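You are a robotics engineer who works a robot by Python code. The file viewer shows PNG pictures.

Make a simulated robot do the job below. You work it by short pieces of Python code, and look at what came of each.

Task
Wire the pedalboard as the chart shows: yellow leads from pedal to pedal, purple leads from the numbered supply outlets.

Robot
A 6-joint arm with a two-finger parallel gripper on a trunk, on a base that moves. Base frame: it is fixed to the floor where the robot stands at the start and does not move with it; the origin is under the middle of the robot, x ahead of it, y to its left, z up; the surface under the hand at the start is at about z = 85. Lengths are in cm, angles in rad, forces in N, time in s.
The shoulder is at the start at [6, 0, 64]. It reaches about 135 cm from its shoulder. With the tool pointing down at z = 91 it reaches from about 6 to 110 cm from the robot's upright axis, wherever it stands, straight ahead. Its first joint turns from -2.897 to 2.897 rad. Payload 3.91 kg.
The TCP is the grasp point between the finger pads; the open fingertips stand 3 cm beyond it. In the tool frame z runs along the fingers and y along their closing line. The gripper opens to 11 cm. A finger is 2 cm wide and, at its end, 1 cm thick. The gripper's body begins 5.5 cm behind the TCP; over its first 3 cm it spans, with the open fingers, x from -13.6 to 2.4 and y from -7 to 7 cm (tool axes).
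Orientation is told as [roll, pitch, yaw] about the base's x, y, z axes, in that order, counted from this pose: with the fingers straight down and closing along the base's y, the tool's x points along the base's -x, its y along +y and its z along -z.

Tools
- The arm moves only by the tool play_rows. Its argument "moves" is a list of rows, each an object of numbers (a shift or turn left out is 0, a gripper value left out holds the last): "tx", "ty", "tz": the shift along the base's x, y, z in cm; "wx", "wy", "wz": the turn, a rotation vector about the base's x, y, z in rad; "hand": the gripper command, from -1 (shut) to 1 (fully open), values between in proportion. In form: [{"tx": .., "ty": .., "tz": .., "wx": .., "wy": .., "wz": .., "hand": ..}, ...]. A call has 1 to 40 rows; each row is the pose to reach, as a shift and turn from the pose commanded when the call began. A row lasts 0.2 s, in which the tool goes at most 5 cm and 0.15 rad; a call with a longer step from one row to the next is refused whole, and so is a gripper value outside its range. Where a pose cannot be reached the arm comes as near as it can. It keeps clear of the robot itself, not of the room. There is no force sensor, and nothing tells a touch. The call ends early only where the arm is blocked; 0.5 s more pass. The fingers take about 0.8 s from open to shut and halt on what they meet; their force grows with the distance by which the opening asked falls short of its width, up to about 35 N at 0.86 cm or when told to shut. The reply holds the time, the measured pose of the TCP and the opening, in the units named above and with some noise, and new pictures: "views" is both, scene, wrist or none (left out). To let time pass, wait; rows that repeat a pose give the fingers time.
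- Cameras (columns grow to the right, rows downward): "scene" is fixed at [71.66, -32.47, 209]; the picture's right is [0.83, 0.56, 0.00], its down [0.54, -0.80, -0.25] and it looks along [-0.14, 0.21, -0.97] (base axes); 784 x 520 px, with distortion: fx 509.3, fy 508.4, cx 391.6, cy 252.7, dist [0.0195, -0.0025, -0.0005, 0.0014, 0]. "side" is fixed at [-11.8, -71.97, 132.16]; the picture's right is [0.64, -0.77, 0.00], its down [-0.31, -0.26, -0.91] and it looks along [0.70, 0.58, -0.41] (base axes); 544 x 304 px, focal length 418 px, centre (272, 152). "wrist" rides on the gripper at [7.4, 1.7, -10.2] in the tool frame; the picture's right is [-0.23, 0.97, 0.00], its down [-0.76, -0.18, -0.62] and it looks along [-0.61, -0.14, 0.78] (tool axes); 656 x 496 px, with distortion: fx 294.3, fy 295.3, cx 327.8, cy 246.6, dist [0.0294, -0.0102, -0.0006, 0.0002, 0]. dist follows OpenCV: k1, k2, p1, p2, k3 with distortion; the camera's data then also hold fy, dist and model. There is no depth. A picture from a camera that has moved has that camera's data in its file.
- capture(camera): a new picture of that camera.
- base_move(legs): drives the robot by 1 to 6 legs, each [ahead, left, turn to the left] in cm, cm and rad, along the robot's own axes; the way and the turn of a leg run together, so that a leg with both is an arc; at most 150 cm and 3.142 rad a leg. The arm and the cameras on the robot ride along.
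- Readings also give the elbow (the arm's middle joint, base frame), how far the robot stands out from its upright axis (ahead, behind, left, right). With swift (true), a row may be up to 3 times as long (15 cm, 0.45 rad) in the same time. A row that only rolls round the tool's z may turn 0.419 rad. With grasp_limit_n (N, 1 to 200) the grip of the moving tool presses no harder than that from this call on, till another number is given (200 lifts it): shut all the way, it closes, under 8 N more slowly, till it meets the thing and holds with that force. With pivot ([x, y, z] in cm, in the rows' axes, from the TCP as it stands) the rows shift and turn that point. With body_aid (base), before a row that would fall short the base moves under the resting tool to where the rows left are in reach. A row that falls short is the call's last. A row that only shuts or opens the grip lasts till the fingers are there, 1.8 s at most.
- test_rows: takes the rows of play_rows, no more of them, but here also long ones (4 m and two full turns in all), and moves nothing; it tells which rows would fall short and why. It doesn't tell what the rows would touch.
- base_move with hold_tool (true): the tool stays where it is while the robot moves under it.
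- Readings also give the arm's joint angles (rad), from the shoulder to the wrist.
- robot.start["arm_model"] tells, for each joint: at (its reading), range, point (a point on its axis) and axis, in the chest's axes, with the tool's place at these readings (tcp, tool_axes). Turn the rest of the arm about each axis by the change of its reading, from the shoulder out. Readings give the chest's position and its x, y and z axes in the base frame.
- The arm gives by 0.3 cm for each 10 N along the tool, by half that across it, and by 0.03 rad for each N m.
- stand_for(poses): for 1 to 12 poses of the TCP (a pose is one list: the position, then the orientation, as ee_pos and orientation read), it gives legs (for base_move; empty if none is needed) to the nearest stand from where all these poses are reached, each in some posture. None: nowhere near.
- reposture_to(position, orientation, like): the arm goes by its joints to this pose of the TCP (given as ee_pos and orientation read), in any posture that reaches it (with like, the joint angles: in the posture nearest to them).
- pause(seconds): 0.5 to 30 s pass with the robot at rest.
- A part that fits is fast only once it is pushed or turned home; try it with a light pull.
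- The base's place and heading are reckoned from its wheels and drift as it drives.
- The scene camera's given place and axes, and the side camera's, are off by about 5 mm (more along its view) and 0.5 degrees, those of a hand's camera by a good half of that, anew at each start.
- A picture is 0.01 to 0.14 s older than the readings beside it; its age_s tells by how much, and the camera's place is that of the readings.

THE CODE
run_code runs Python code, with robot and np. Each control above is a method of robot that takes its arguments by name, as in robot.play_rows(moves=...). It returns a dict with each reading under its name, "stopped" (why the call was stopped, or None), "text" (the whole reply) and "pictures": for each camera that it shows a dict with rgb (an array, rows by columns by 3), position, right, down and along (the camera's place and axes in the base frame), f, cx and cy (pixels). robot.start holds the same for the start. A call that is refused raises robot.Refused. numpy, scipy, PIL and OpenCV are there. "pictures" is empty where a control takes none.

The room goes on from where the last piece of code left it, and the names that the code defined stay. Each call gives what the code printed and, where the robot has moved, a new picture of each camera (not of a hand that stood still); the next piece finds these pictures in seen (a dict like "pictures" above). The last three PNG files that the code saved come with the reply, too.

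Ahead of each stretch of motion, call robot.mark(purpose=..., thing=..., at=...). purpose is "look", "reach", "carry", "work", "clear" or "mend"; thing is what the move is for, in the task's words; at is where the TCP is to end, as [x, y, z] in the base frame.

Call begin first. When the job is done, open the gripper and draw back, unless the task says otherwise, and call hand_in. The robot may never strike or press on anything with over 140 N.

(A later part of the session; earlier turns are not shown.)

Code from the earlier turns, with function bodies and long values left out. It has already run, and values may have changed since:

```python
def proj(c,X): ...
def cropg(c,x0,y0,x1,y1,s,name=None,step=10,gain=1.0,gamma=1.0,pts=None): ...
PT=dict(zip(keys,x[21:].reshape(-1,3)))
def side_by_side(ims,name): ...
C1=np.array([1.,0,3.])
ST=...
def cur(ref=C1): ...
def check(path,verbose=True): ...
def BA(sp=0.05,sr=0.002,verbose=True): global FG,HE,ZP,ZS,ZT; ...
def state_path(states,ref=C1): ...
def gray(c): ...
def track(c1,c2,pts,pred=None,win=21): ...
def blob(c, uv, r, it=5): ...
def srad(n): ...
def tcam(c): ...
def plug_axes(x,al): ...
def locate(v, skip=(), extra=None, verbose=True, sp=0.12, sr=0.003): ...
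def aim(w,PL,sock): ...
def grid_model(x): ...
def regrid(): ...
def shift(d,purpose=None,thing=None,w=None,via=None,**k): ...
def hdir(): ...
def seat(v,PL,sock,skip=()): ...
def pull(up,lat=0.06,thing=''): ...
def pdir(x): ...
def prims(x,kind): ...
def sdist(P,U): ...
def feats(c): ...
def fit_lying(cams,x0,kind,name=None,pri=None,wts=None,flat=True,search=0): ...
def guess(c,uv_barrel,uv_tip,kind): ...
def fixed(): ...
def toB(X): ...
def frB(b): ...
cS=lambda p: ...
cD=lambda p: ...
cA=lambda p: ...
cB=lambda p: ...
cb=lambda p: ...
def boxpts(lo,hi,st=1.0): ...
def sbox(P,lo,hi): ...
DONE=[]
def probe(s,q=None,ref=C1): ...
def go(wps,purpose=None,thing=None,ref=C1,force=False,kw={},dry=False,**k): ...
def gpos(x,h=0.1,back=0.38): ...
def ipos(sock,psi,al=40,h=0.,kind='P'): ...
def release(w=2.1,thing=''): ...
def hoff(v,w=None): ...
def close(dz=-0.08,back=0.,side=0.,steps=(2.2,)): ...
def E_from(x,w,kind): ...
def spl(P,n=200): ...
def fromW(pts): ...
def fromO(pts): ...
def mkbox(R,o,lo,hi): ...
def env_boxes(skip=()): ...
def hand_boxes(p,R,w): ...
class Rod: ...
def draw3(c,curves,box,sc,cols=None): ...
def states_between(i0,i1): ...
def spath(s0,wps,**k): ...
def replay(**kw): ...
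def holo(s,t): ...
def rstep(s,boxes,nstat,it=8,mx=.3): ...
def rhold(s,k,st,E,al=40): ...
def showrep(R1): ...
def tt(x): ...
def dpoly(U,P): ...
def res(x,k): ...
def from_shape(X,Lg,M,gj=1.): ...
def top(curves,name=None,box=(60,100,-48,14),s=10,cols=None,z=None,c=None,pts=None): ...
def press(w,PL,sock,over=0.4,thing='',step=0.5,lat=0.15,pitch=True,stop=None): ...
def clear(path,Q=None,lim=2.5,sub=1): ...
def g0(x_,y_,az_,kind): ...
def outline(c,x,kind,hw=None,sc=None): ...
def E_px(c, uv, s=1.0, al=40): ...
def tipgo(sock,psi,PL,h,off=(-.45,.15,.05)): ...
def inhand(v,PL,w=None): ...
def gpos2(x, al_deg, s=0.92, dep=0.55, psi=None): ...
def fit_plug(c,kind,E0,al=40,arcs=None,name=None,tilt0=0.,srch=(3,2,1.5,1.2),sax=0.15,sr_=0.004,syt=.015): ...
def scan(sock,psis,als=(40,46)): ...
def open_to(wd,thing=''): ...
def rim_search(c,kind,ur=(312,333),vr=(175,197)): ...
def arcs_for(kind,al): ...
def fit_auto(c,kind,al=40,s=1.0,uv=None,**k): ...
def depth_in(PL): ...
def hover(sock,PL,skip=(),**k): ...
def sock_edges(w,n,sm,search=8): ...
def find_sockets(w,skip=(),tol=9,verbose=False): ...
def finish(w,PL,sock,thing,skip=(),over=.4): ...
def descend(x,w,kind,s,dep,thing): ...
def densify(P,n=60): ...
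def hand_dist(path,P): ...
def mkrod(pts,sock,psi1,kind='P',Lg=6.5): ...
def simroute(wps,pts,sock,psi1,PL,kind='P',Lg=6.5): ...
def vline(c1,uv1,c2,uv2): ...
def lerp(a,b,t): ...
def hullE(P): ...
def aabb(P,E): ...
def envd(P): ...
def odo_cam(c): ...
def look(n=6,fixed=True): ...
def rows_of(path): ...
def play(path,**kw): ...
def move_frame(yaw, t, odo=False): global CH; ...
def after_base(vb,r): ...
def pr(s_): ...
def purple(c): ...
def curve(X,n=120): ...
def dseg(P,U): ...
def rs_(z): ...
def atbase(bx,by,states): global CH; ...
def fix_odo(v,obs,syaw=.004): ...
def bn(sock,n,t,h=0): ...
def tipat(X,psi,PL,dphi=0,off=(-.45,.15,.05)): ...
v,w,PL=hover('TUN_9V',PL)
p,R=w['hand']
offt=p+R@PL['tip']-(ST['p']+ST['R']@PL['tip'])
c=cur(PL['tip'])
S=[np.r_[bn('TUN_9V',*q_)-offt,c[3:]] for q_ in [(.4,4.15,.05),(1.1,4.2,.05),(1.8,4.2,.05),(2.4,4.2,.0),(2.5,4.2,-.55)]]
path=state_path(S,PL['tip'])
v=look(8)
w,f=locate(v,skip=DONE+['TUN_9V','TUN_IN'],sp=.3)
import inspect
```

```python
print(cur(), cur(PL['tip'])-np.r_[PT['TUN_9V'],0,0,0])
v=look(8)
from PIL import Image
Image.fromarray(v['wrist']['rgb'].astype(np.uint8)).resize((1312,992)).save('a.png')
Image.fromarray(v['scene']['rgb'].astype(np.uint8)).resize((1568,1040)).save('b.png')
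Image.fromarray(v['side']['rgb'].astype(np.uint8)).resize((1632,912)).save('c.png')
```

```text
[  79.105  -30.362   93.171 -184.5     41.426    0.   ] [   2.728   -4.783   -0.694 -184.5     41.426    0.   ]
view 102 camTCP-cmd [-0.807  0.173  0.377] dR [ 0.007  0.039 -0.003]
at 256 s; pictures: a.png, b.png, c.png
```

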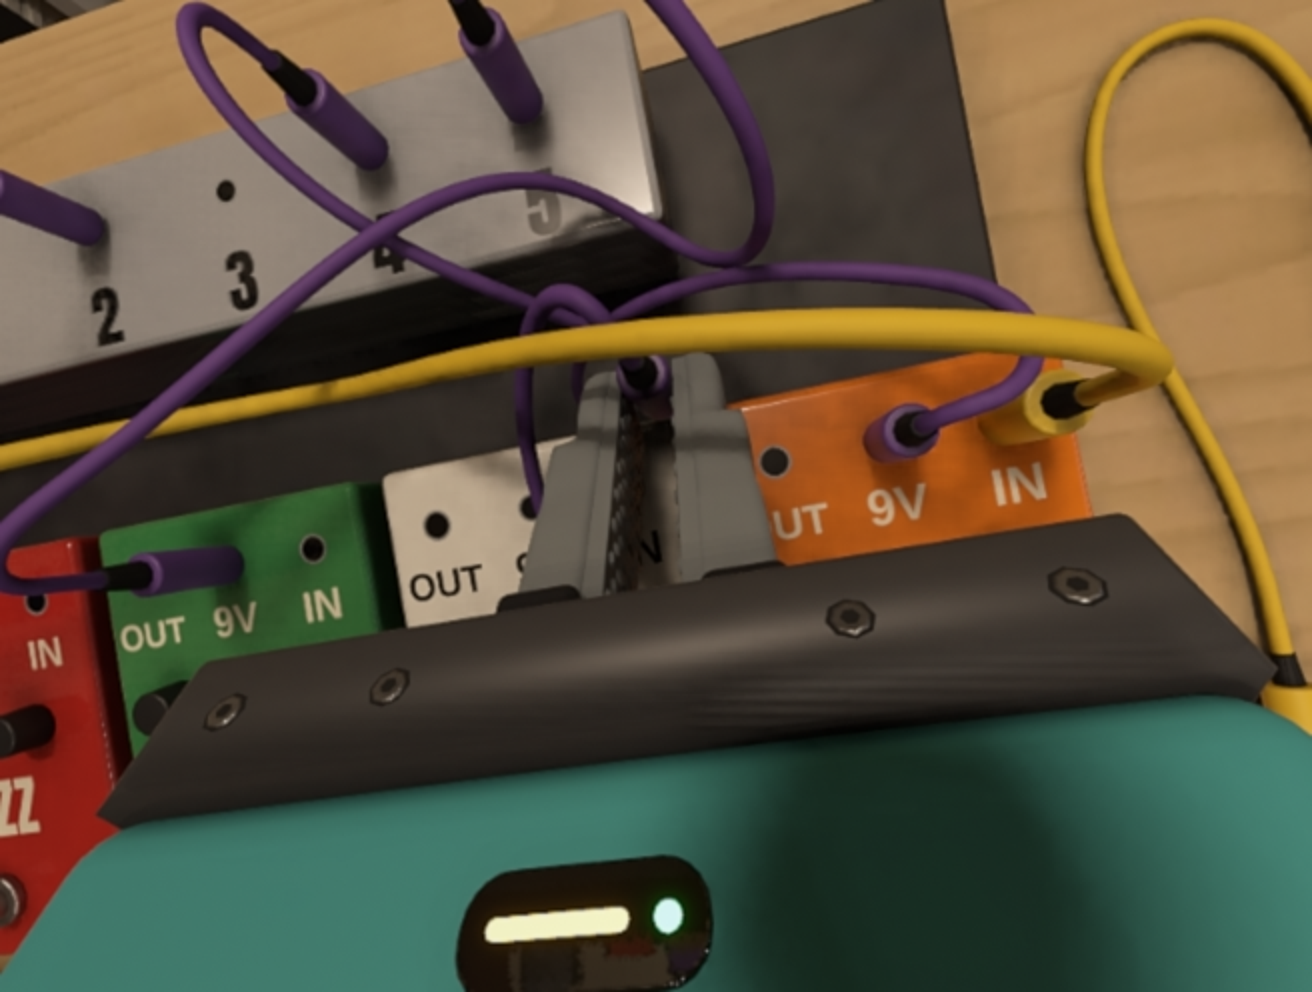

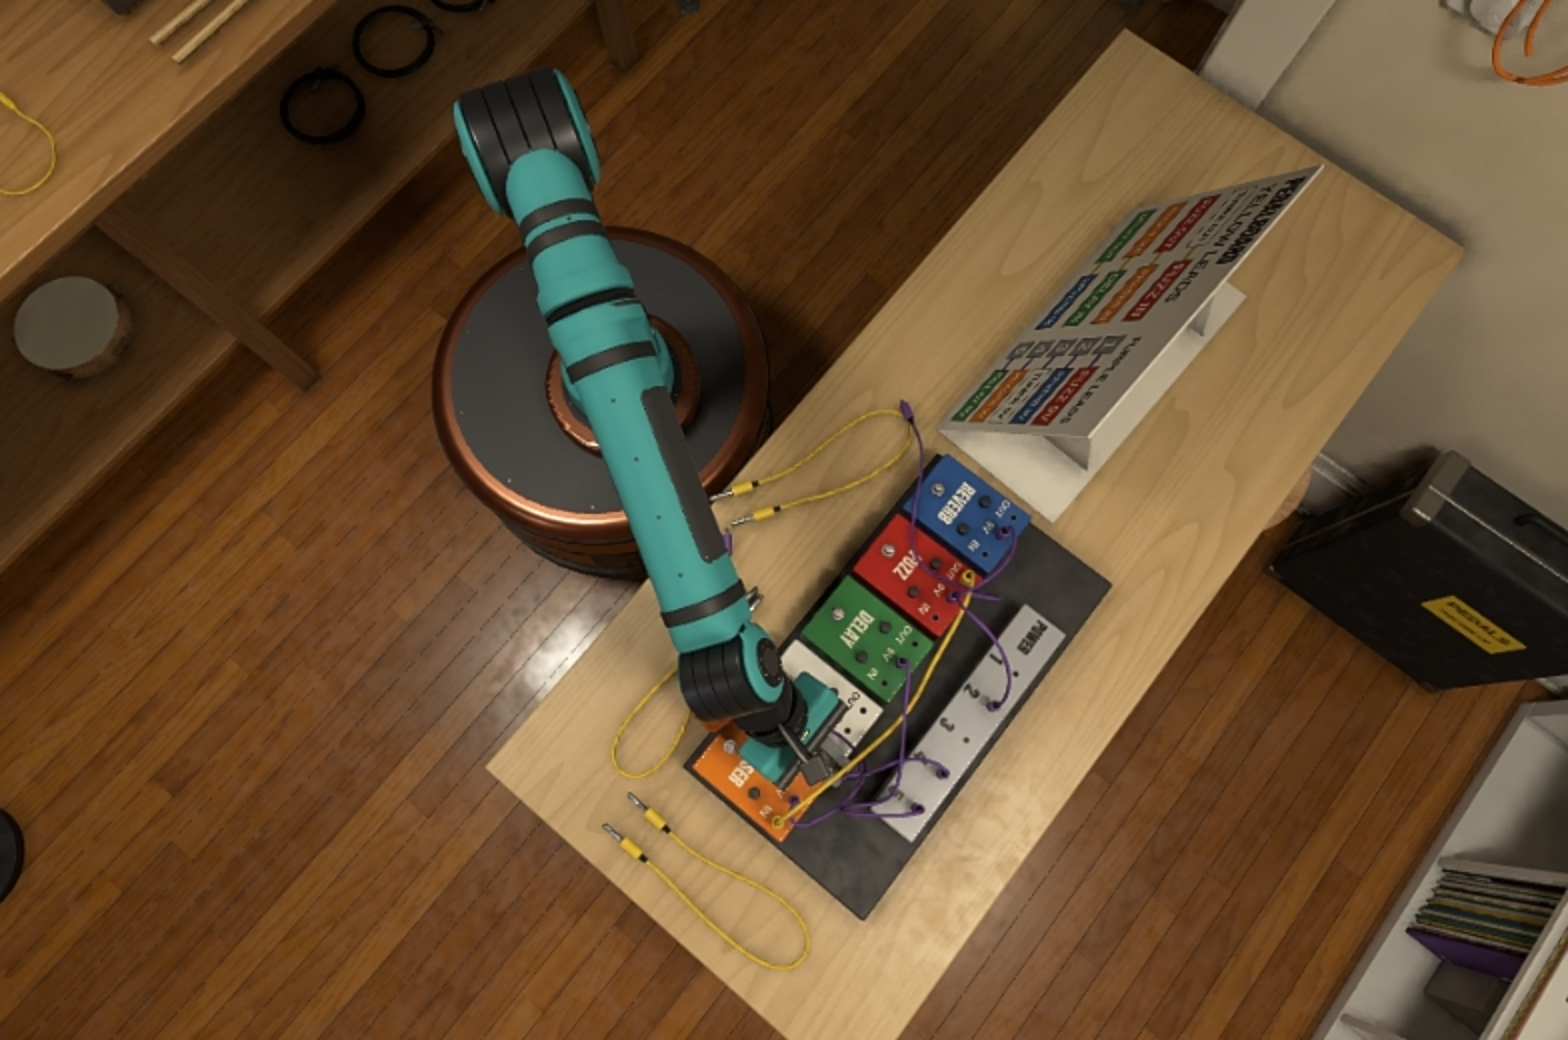

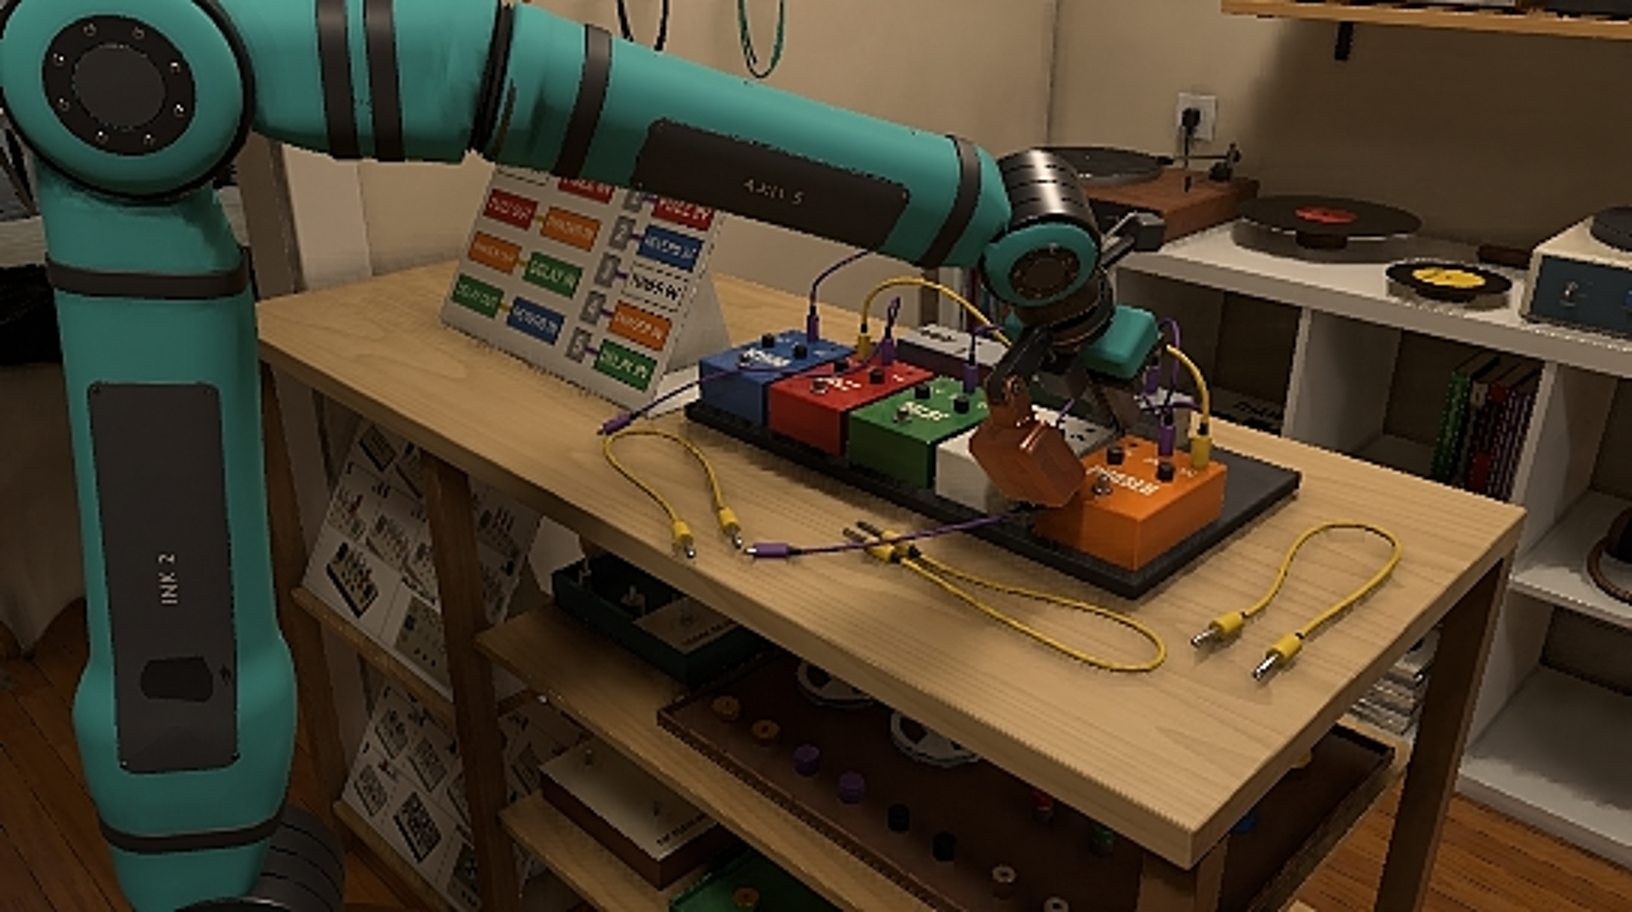

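```python
offt=np.array([-.42,.38,.12])
c0=cur(PL['tip'])
al=PL['al']+PL['tilt']
S=[np.r_[c0[:3]+[-.1,0,.7],-184.5,al,0],
   np.r_[bn('TUN_9V',1.7,3.9,.85)-offt,-184.5,al,0],
   np.r_[bn('TUN_9V',0.9,2.8,.95)-offt,-184.5,al,0],
   np.r_[bn('TUN_9V',0.3,1.3,.9)-offt,-184.5,al,0],
   np.r_[bn('TUN_9V',0,0.3,.75)-offt,-184.5,al,0],
   np.r_[bn('TUN_9V',0,0,.6)-offt,-184.5,al,0]]
path=state_path(S,PL['tip']); Q,m,bad=check(path); print(clear(path,Q))
robot.mark(purpose='carry',thing='purple lead to TUNER 9V',at=[float(a) for a in path[-1][0]])
play(path)
v,w,PL2=hover('TUN_9V',PL)
print(PL2['E'],PL['E'])
Image.fromarray(v['wrist']['rgb'].astype(np.uint8)).resize((1312,992),Image.BICUBIC).save('b.png')
```

```text
rows 6 ikerr 0.00 margin [2.27  1.412 0.634 2.316 1.315 0.644] qend [ 0.546 -0.054  1.932  0.512  0.664  2.358]
{'copper-pedals': (0.6, 0), 'copper-knobs': (0.4, 0), 'finger-pedals': (0.9, 0), 'finger-plugs': (2.3, 0), 'finger-knobs': (1.9, 5)}
t 258.5 ee-cmd [-0.442  0.057 -0.132] dR [ 0.003  0.004 -0.001] grip 1.06 q [ 0.548 -0.068  1.944  0.513  0.667  2.358]
view 103 camTCP-cmd [-0.521  0.16  -0.061] dR [0.006 0.003 0.001]
E [1.48  0.012 1.643] axial -0.06 tilt 2.2 ytilt 0.9 tip [-0.871  0.064  4.235] {'front': (19, 0.12), 'rear': (37, 0.38), 'base': (18, 0.42)}
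start [320.041 186.025] corner ahead of rear face 1.35, axis above corner 0.56
dh [0.062 0.21  0.077 0.    0.001 0.002] {'FUZ_IN': [0.1, 0.0], 'DEL_OUT': [-0.2, 0.0], 'DEL_IN': [-0.0, -0.1], 'TUN_IN': [0.1, 0.0], 'PHA_OUT': [-0.0, -0.0], 'S1': [0.0, -0.0], 'S3': [-0.0, 0.1]}
tip-socket [-0.115 -0.045  0.547] axis [-0.019 -0.008 -1.   ] hand-cmd at tip [-0.474  0.398  0.006]
[1.48  0.012 1.643] [ 1.446 -0.007  1.694]
at 259 s; pictures: scene, wrist, side, a.png, b.png
```

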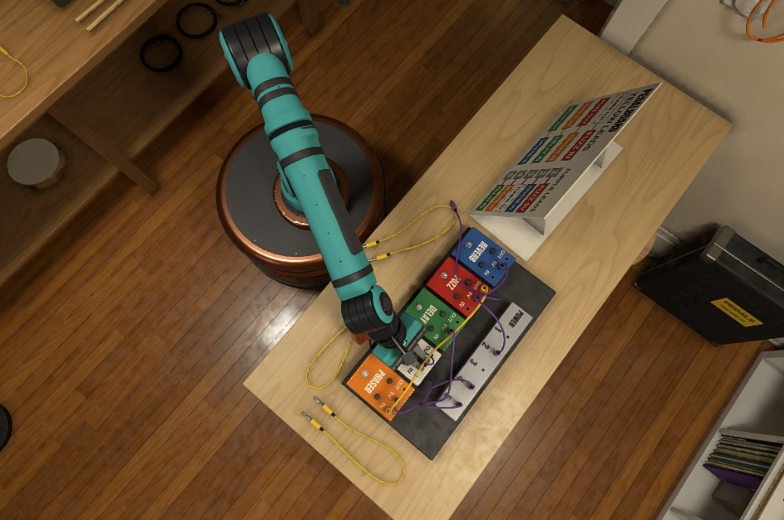

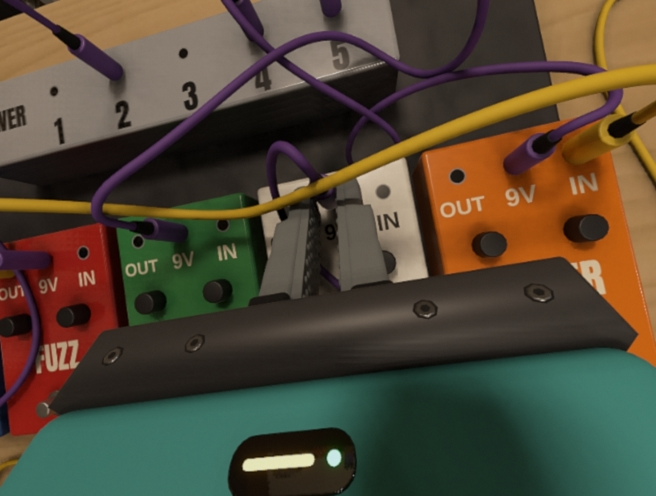

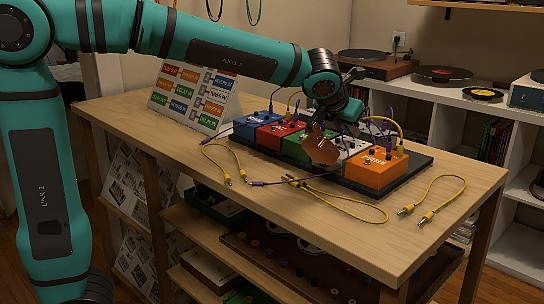

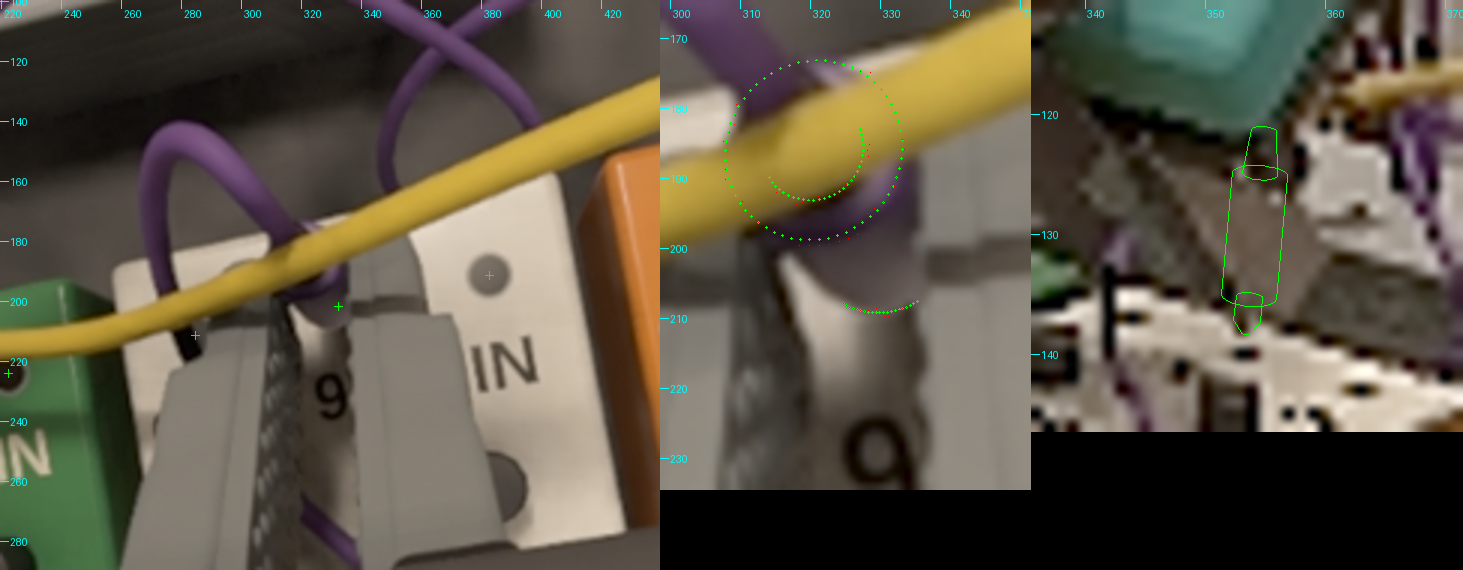

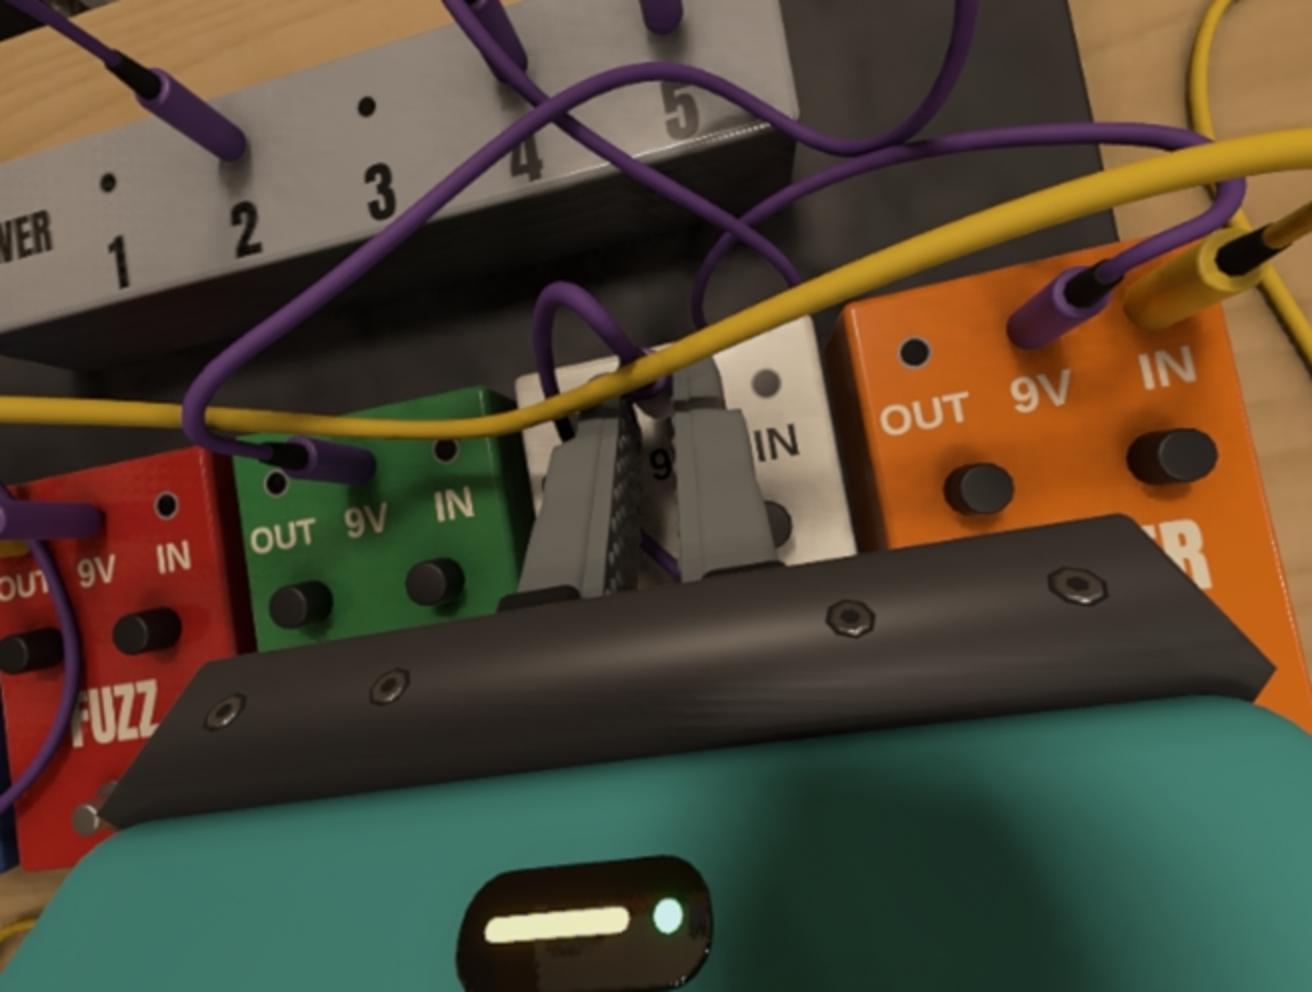

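```python
aim(w,PL,'TUN_9V')
v=finish(w,PL,'TUN_9V','purple lead into TUNER 9V',skip=['TUN_OUT'])
```

```text
tip-socket [-0.054  0.019  0.486] axis [-0.004  0.005 -1.   ] hand-cmd at tip [-0.474  0.399  0.006]
dphi 0.3 {'copper-pedals': (1.3, 1), 'finger-pedals': (-0.3, 1), 'finger-knobs': (0.9, 1)}
t 259.9 ee-cmd [-0.349  0.269  0.554] dR [ 0.003 -0.001 -0.001] grip 1.06 q [ 0.548 -0.063  1.96   0.536  0.644  2.332]
view 104 camTCP-cmd [-0.529  0.177  0.584] dR [ 0.006  0.001 -0.001]
n 6 front face - socket [0.088 0.006 0.249] axis [ 0.004  0.004 -1.   ] hand-cmd [-0.443  0.408  0.655]
give 0.65
E [ 1.449 -0.006  1.781] axial 0.07 tilt 4.6 ytilt -0.0 tip [-1.007 -0.008  4.275] {'front': (21, 0.18), 'rear': (33, 0.23), 'base': (18, 0.17)}
start [320.041 186.025] corner ahead of rear face 1.22, axis above corner 0.54
at 261 s; pictures: scene, wrist, side, b.png
```

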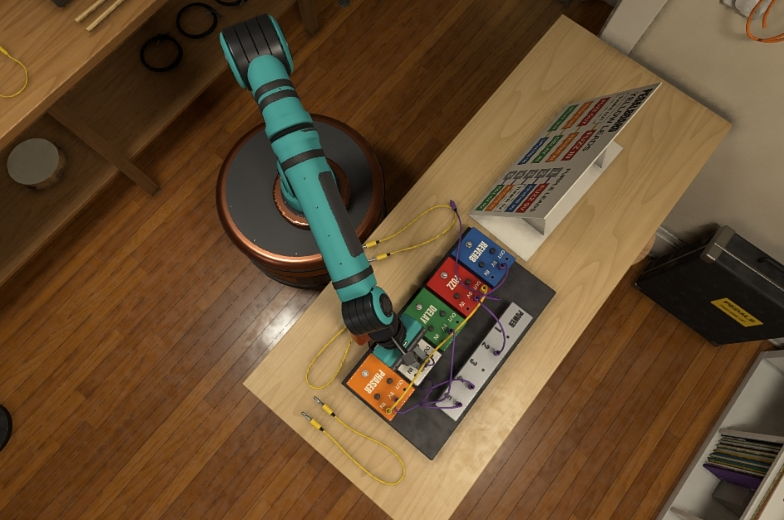

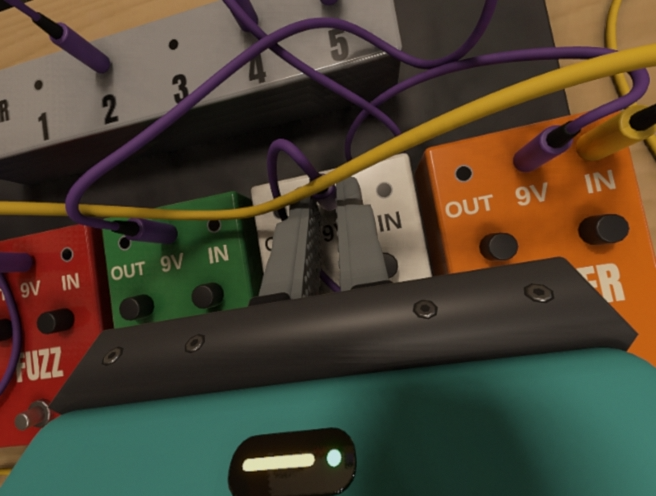

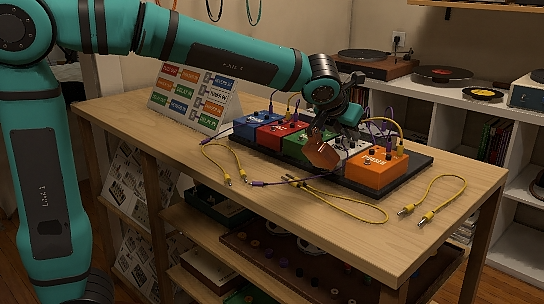

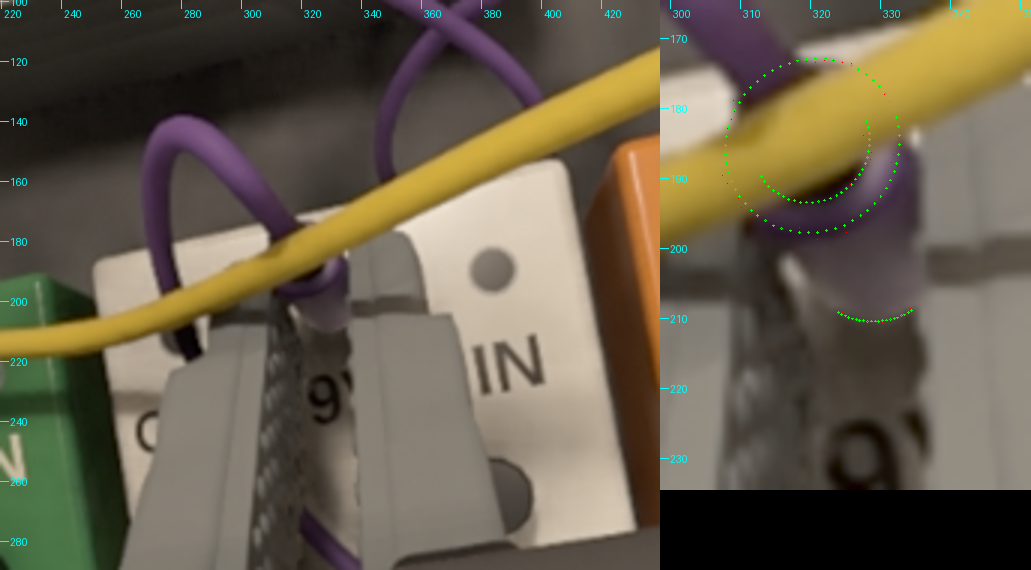

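```python
c=cur()
S=[np.r_[c[:2],c[2]+.5,c[3:5],0], np.r_[c[:2],c[2]+.5,c[3:5],1.5], np.r_[c[:2],c[2]+1.15,c[3:5],1.5], np.r_[c[:2],c[2]+1.15,c[3:5],0]]
path=state_path(S)
robot.mark(purpose='work',thing='purple plug in TUNER 9V, higher grip to press it home',at=[float(a) for a in path[-1][0]])
play(path)
v=look(10); w,f=locate(v,skip=DONE+['TUN_9V','TUN_OUT'],sp=.2)
p,R=w['hand']; print('C1 above panel',(p+R@C1)-PT['TUN_9V'])
X=PT['TUN_9V']+np.array([[0,0,0],[0,0,.25],[0,0,2.7],[0,0,2.95]]); print(proj(w,X))
cropg(v['wrist'],270,140,380,250,8,'a.png',gamma=.7,step=10,pts=proj(w,X))
```

```text
t 262.4 ee-cmd [-0.319  0.259  0.044] dR [ 0.006  0.005 -0.001] grip 1.06 q [ 0.546 -0.065  1.948  0.524  0.66   2.347]
view 105 camTCP-cmd [-0.419  0.112  0.199] dR [0.007 0.005 0.002]
dh [ 0.085  0.271 -0.007  0.001  0.     0.002] {'FUZ_IN': [0.1, -0.0], 'DEL_OUT': [-0.1, -0.1], 'DEL_IN': [0.0, -0.0], 'TUN_IN': [0.2, 0.0], 'PHA_OUT': [-0.1, 0.0], 'S1': [-0.0, 0.1], 'S3': [-0.0, 0.1]}
C1 above panel [ 0.711 -0.039  2.348]
[[332.558 204.496]
 [331.924 203.702]
 [324.516 194.43 ]
 [323.613 193.299]]
at 262 s; pictures: scene, wrist, side, a.png
```

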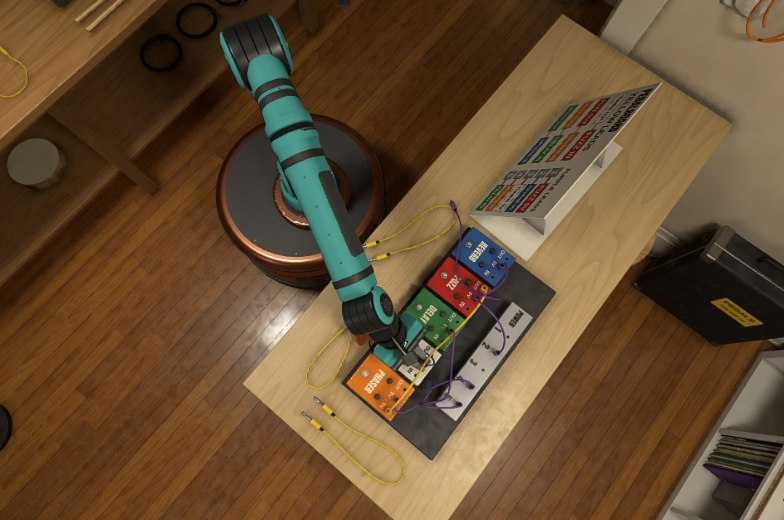

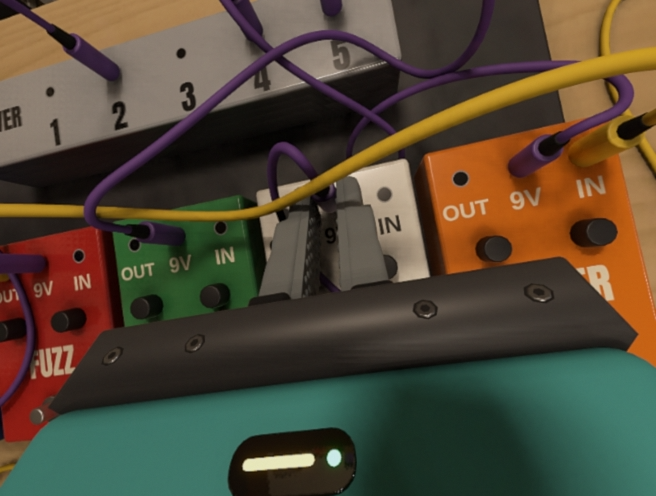

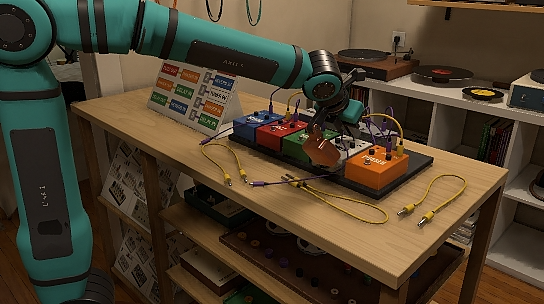

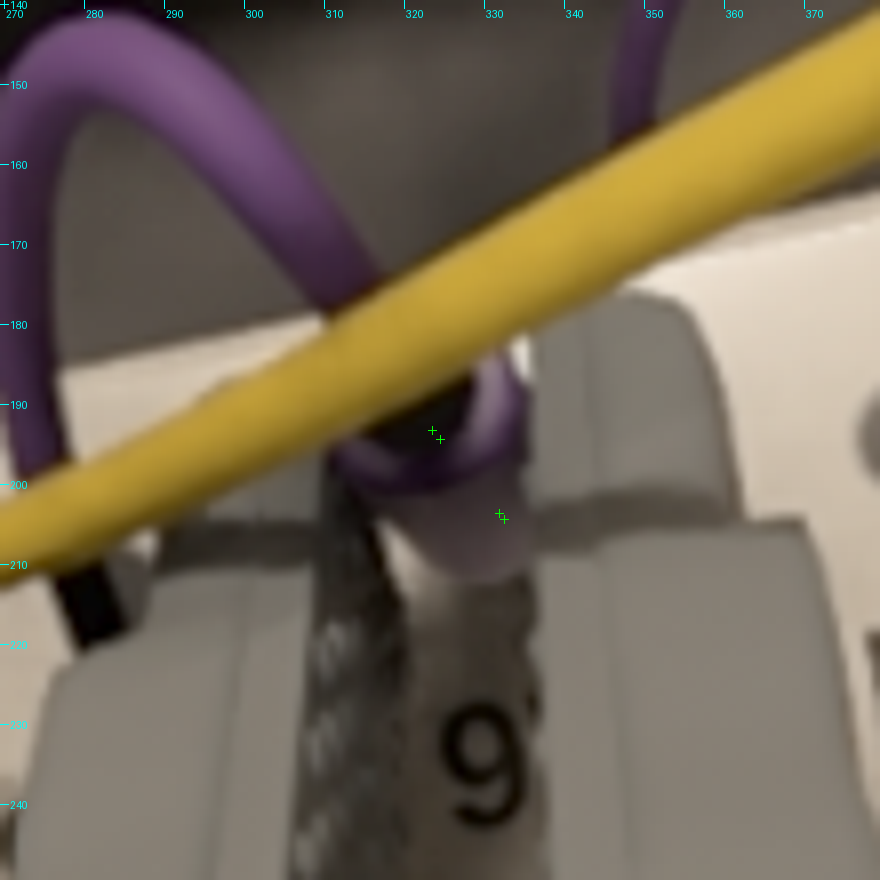

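```python
P2=fit_auto(v['wrist'],'P',al=40,s=.62,uv=(321.3,189),tilt0=3,sax=.1)
d=seat(v,P2,'TUN_9V',DONE+['TUN_OUT']); PL=P2
p,R=v['w']['hand']; F=PL['E']+PL['a']*2.7; neutral=0.0
c=cur(); S=[]
for dz in (.35,.75,.95): S.append(np.r_[c[:3]+[0,0,-dz]-hdir()*dz*.08,c[3:]])
path=state_path(S); robot.mark(purpose='work',thing='purple lead into TUNER 9V',at=[float(a) for a in path[-1][0]]); play(path)
v=look(8); d=seat(v,PL,'TUN_9V',DONE+['TUN_OUT'])
P3_=fit_auto(v['wrist'],'P',al=40,s=depth_in(PL)[0],uv=proj(tcam(v['wrist']),PL['E']),tilt0=PL['tilt'],sax=.2)
side_by_side([cropg(v['wrist'],220,100,440,290,3,gamma=.7,step=20),P2['im'],P3_['im']],'b.png')
```

```text
E [ 1.051 -0.054  2.164] axial -0.05 tilt 3.9 ytilt 0.3 tip [-1.376 -0.037  4.686] {'front': (21, 0.22), 'rear': (31, 0.27), 'base': (29, 0.15)}
start (321.3, 189) corner ahead of rear face 0.67, axis above corner 0.54
n 7 front face - socket [0.083 0.064 0.31 ] axis [-0.044  0.006 -0.999] hand-cmd [-0.351  0.421  0.179]
t 263.3 ee-cmd [-0.415  0.205  0.414] dR [ 0.002 -0.008 -0.002] grip 1.06 q [ 0.548 -0.063  1.962  0.543  0.637  2.328]
view 106 camTCP-cmd [-0.436  0.114  0.522] dR [ 0.004 -0.007 -0.002]
n 7 front face - socket [ 0.104  0.03  -0.253] axis [-0.033  0.003 -0.999] hand-cmd [-0.406  0.393  0.565]
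E [1.461 0.031 1.443] axial -0.82 tilt 3.3 ytilt -0.5 tip [-0.938 -0.001  3.992] {'front': (21, 0.07), 'rear': (34, 0.38), 'base': (29, 0.1)}
start [321.352 189.128] corner ahead of rear face 1.49, axis above corner 0.73
at 263 s; pictures: scene, wrist, side, b.png
```

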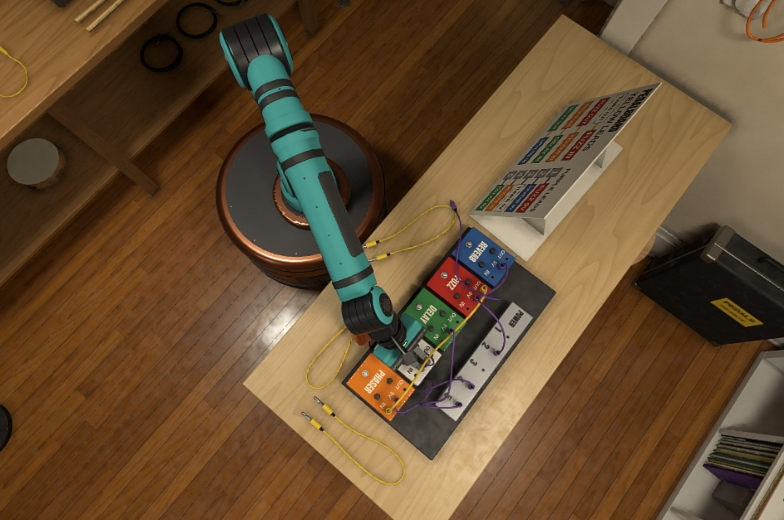

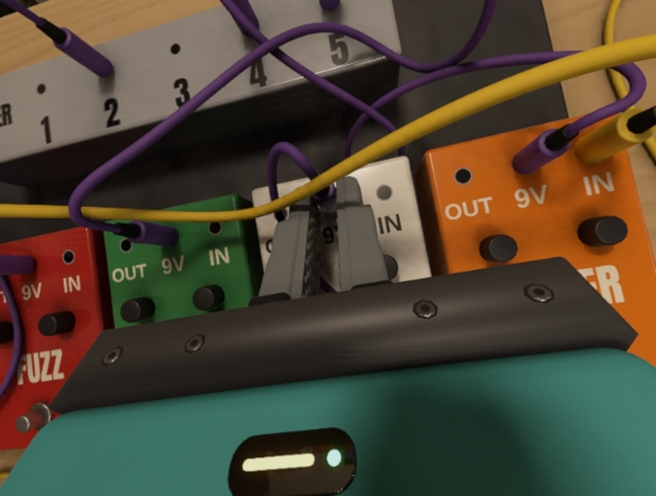

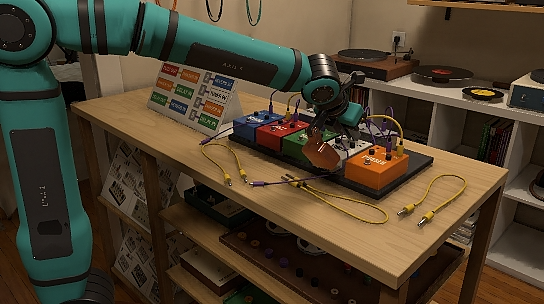

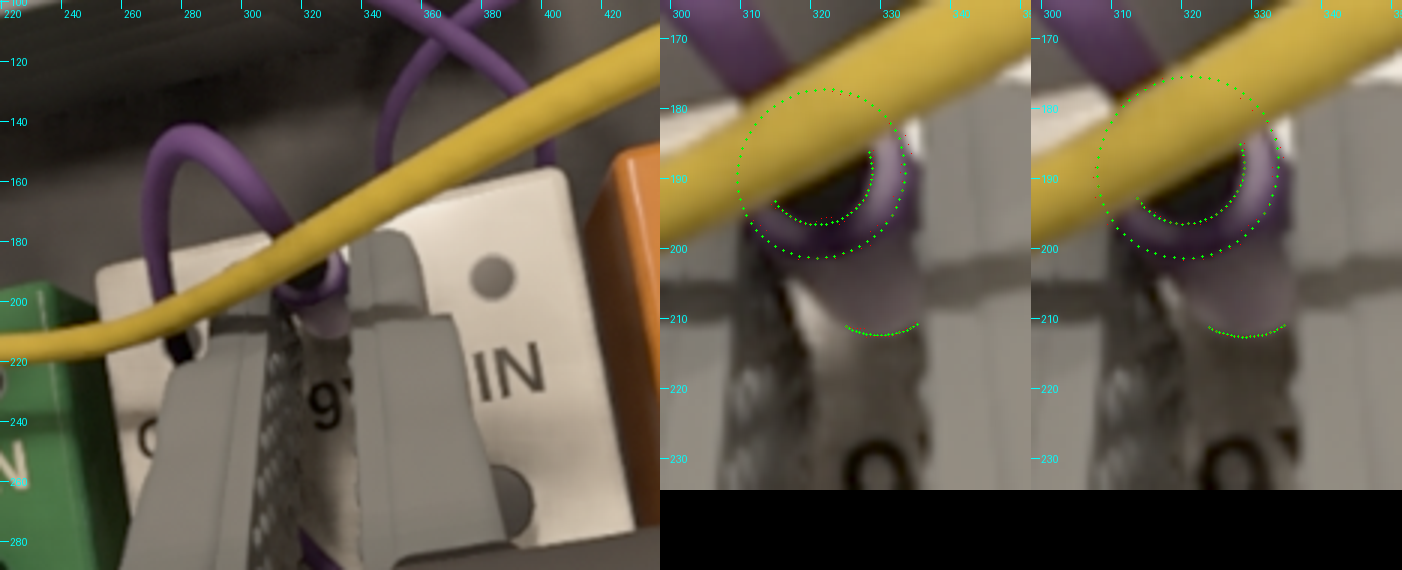

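```python
d0=d.copy()
pull(.55+.15,lat=.07,thing='purple lead in TUNER 9V, light pull'); v=look(8,False); d2=seat(v,PL,'TUN_9V',DONE+['TUN_OUT'])
p,R=v['w']['hand']; F=PL['E']+PL['a']*2.7
print('hand-cmd z %.2f, rise %.2f'%((p+R@F-(ST['p']+ST['R']@F))[2],d2[2]-d0[2]), 'C1',(p+R@C1)-PT['TUN_9V'])
cropg(v['wrist'],270,140,380,250,8,'a.png',gamma=.7,step=10)
```

```text
t 263.8 ee-cmd [-0.315  0.239 -0.336] dR [ 0.002  0.007 -0.002] grip 1.06 q [ 0.546 -0.061  1.955  0.524  0.651  2.346]
view 107 camTCP-cmd [-0.286  0.209 -0.194] dR [0.007 0.007 0.   ]
n 7 front face - socket [ 0.107  0.031 -0.264] axis [-0.046  0.004 -0.999] hand-cmd [-0.333  0.389 -0.146]
hand-cmd z -0.15, rise -0.01 C1 [ 0.738 -0.069  1.771]
at 264 s; pictures: scene, wrist, side, a.png
```

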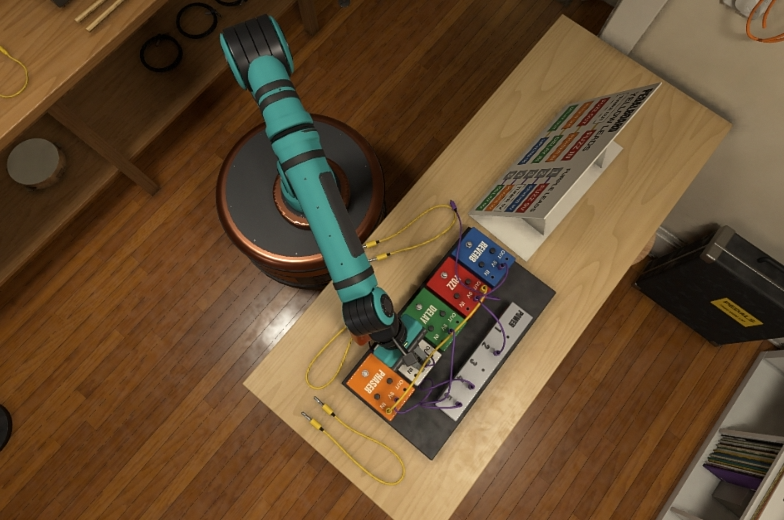

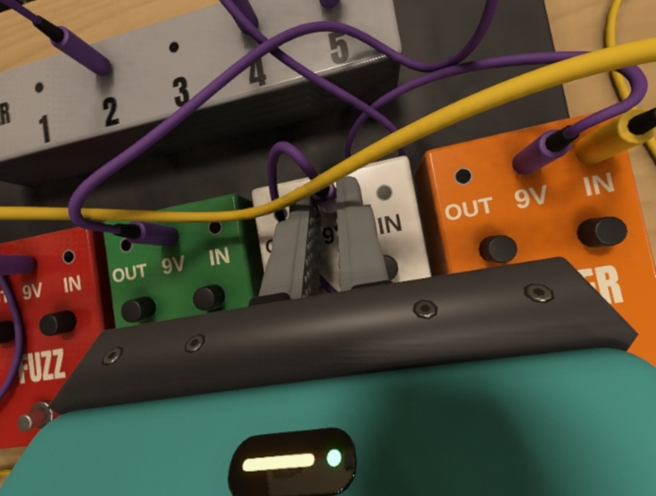

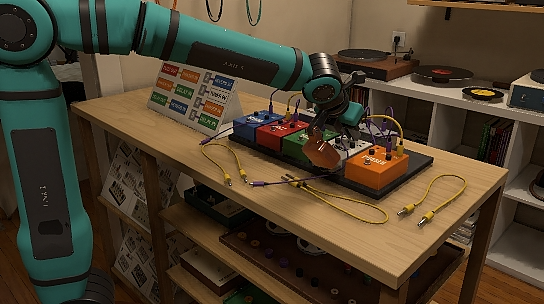

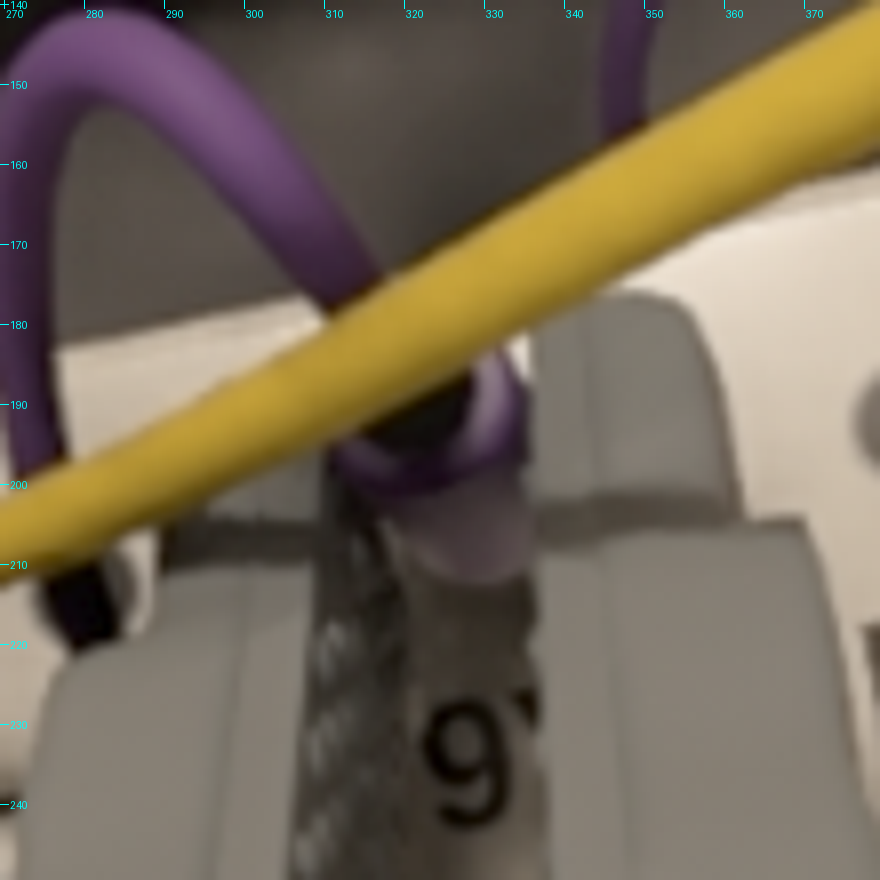

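```python
DONE.append('TUN_9V')
v=look(10)
side_by_side([cropg(v['side'],190,125,400,240,6,gamma=.8,step=10)],'a.png')
cropg(v['scene'],290,190,560,470,4,'b.png',gamma=.8,step=20)
```

```text
view 108 camTCP-cmd [-0.286  0.209 -0.194] dR [0.007 0.007 0.   ]
at 264 s; pictures: a.png, b.png
```

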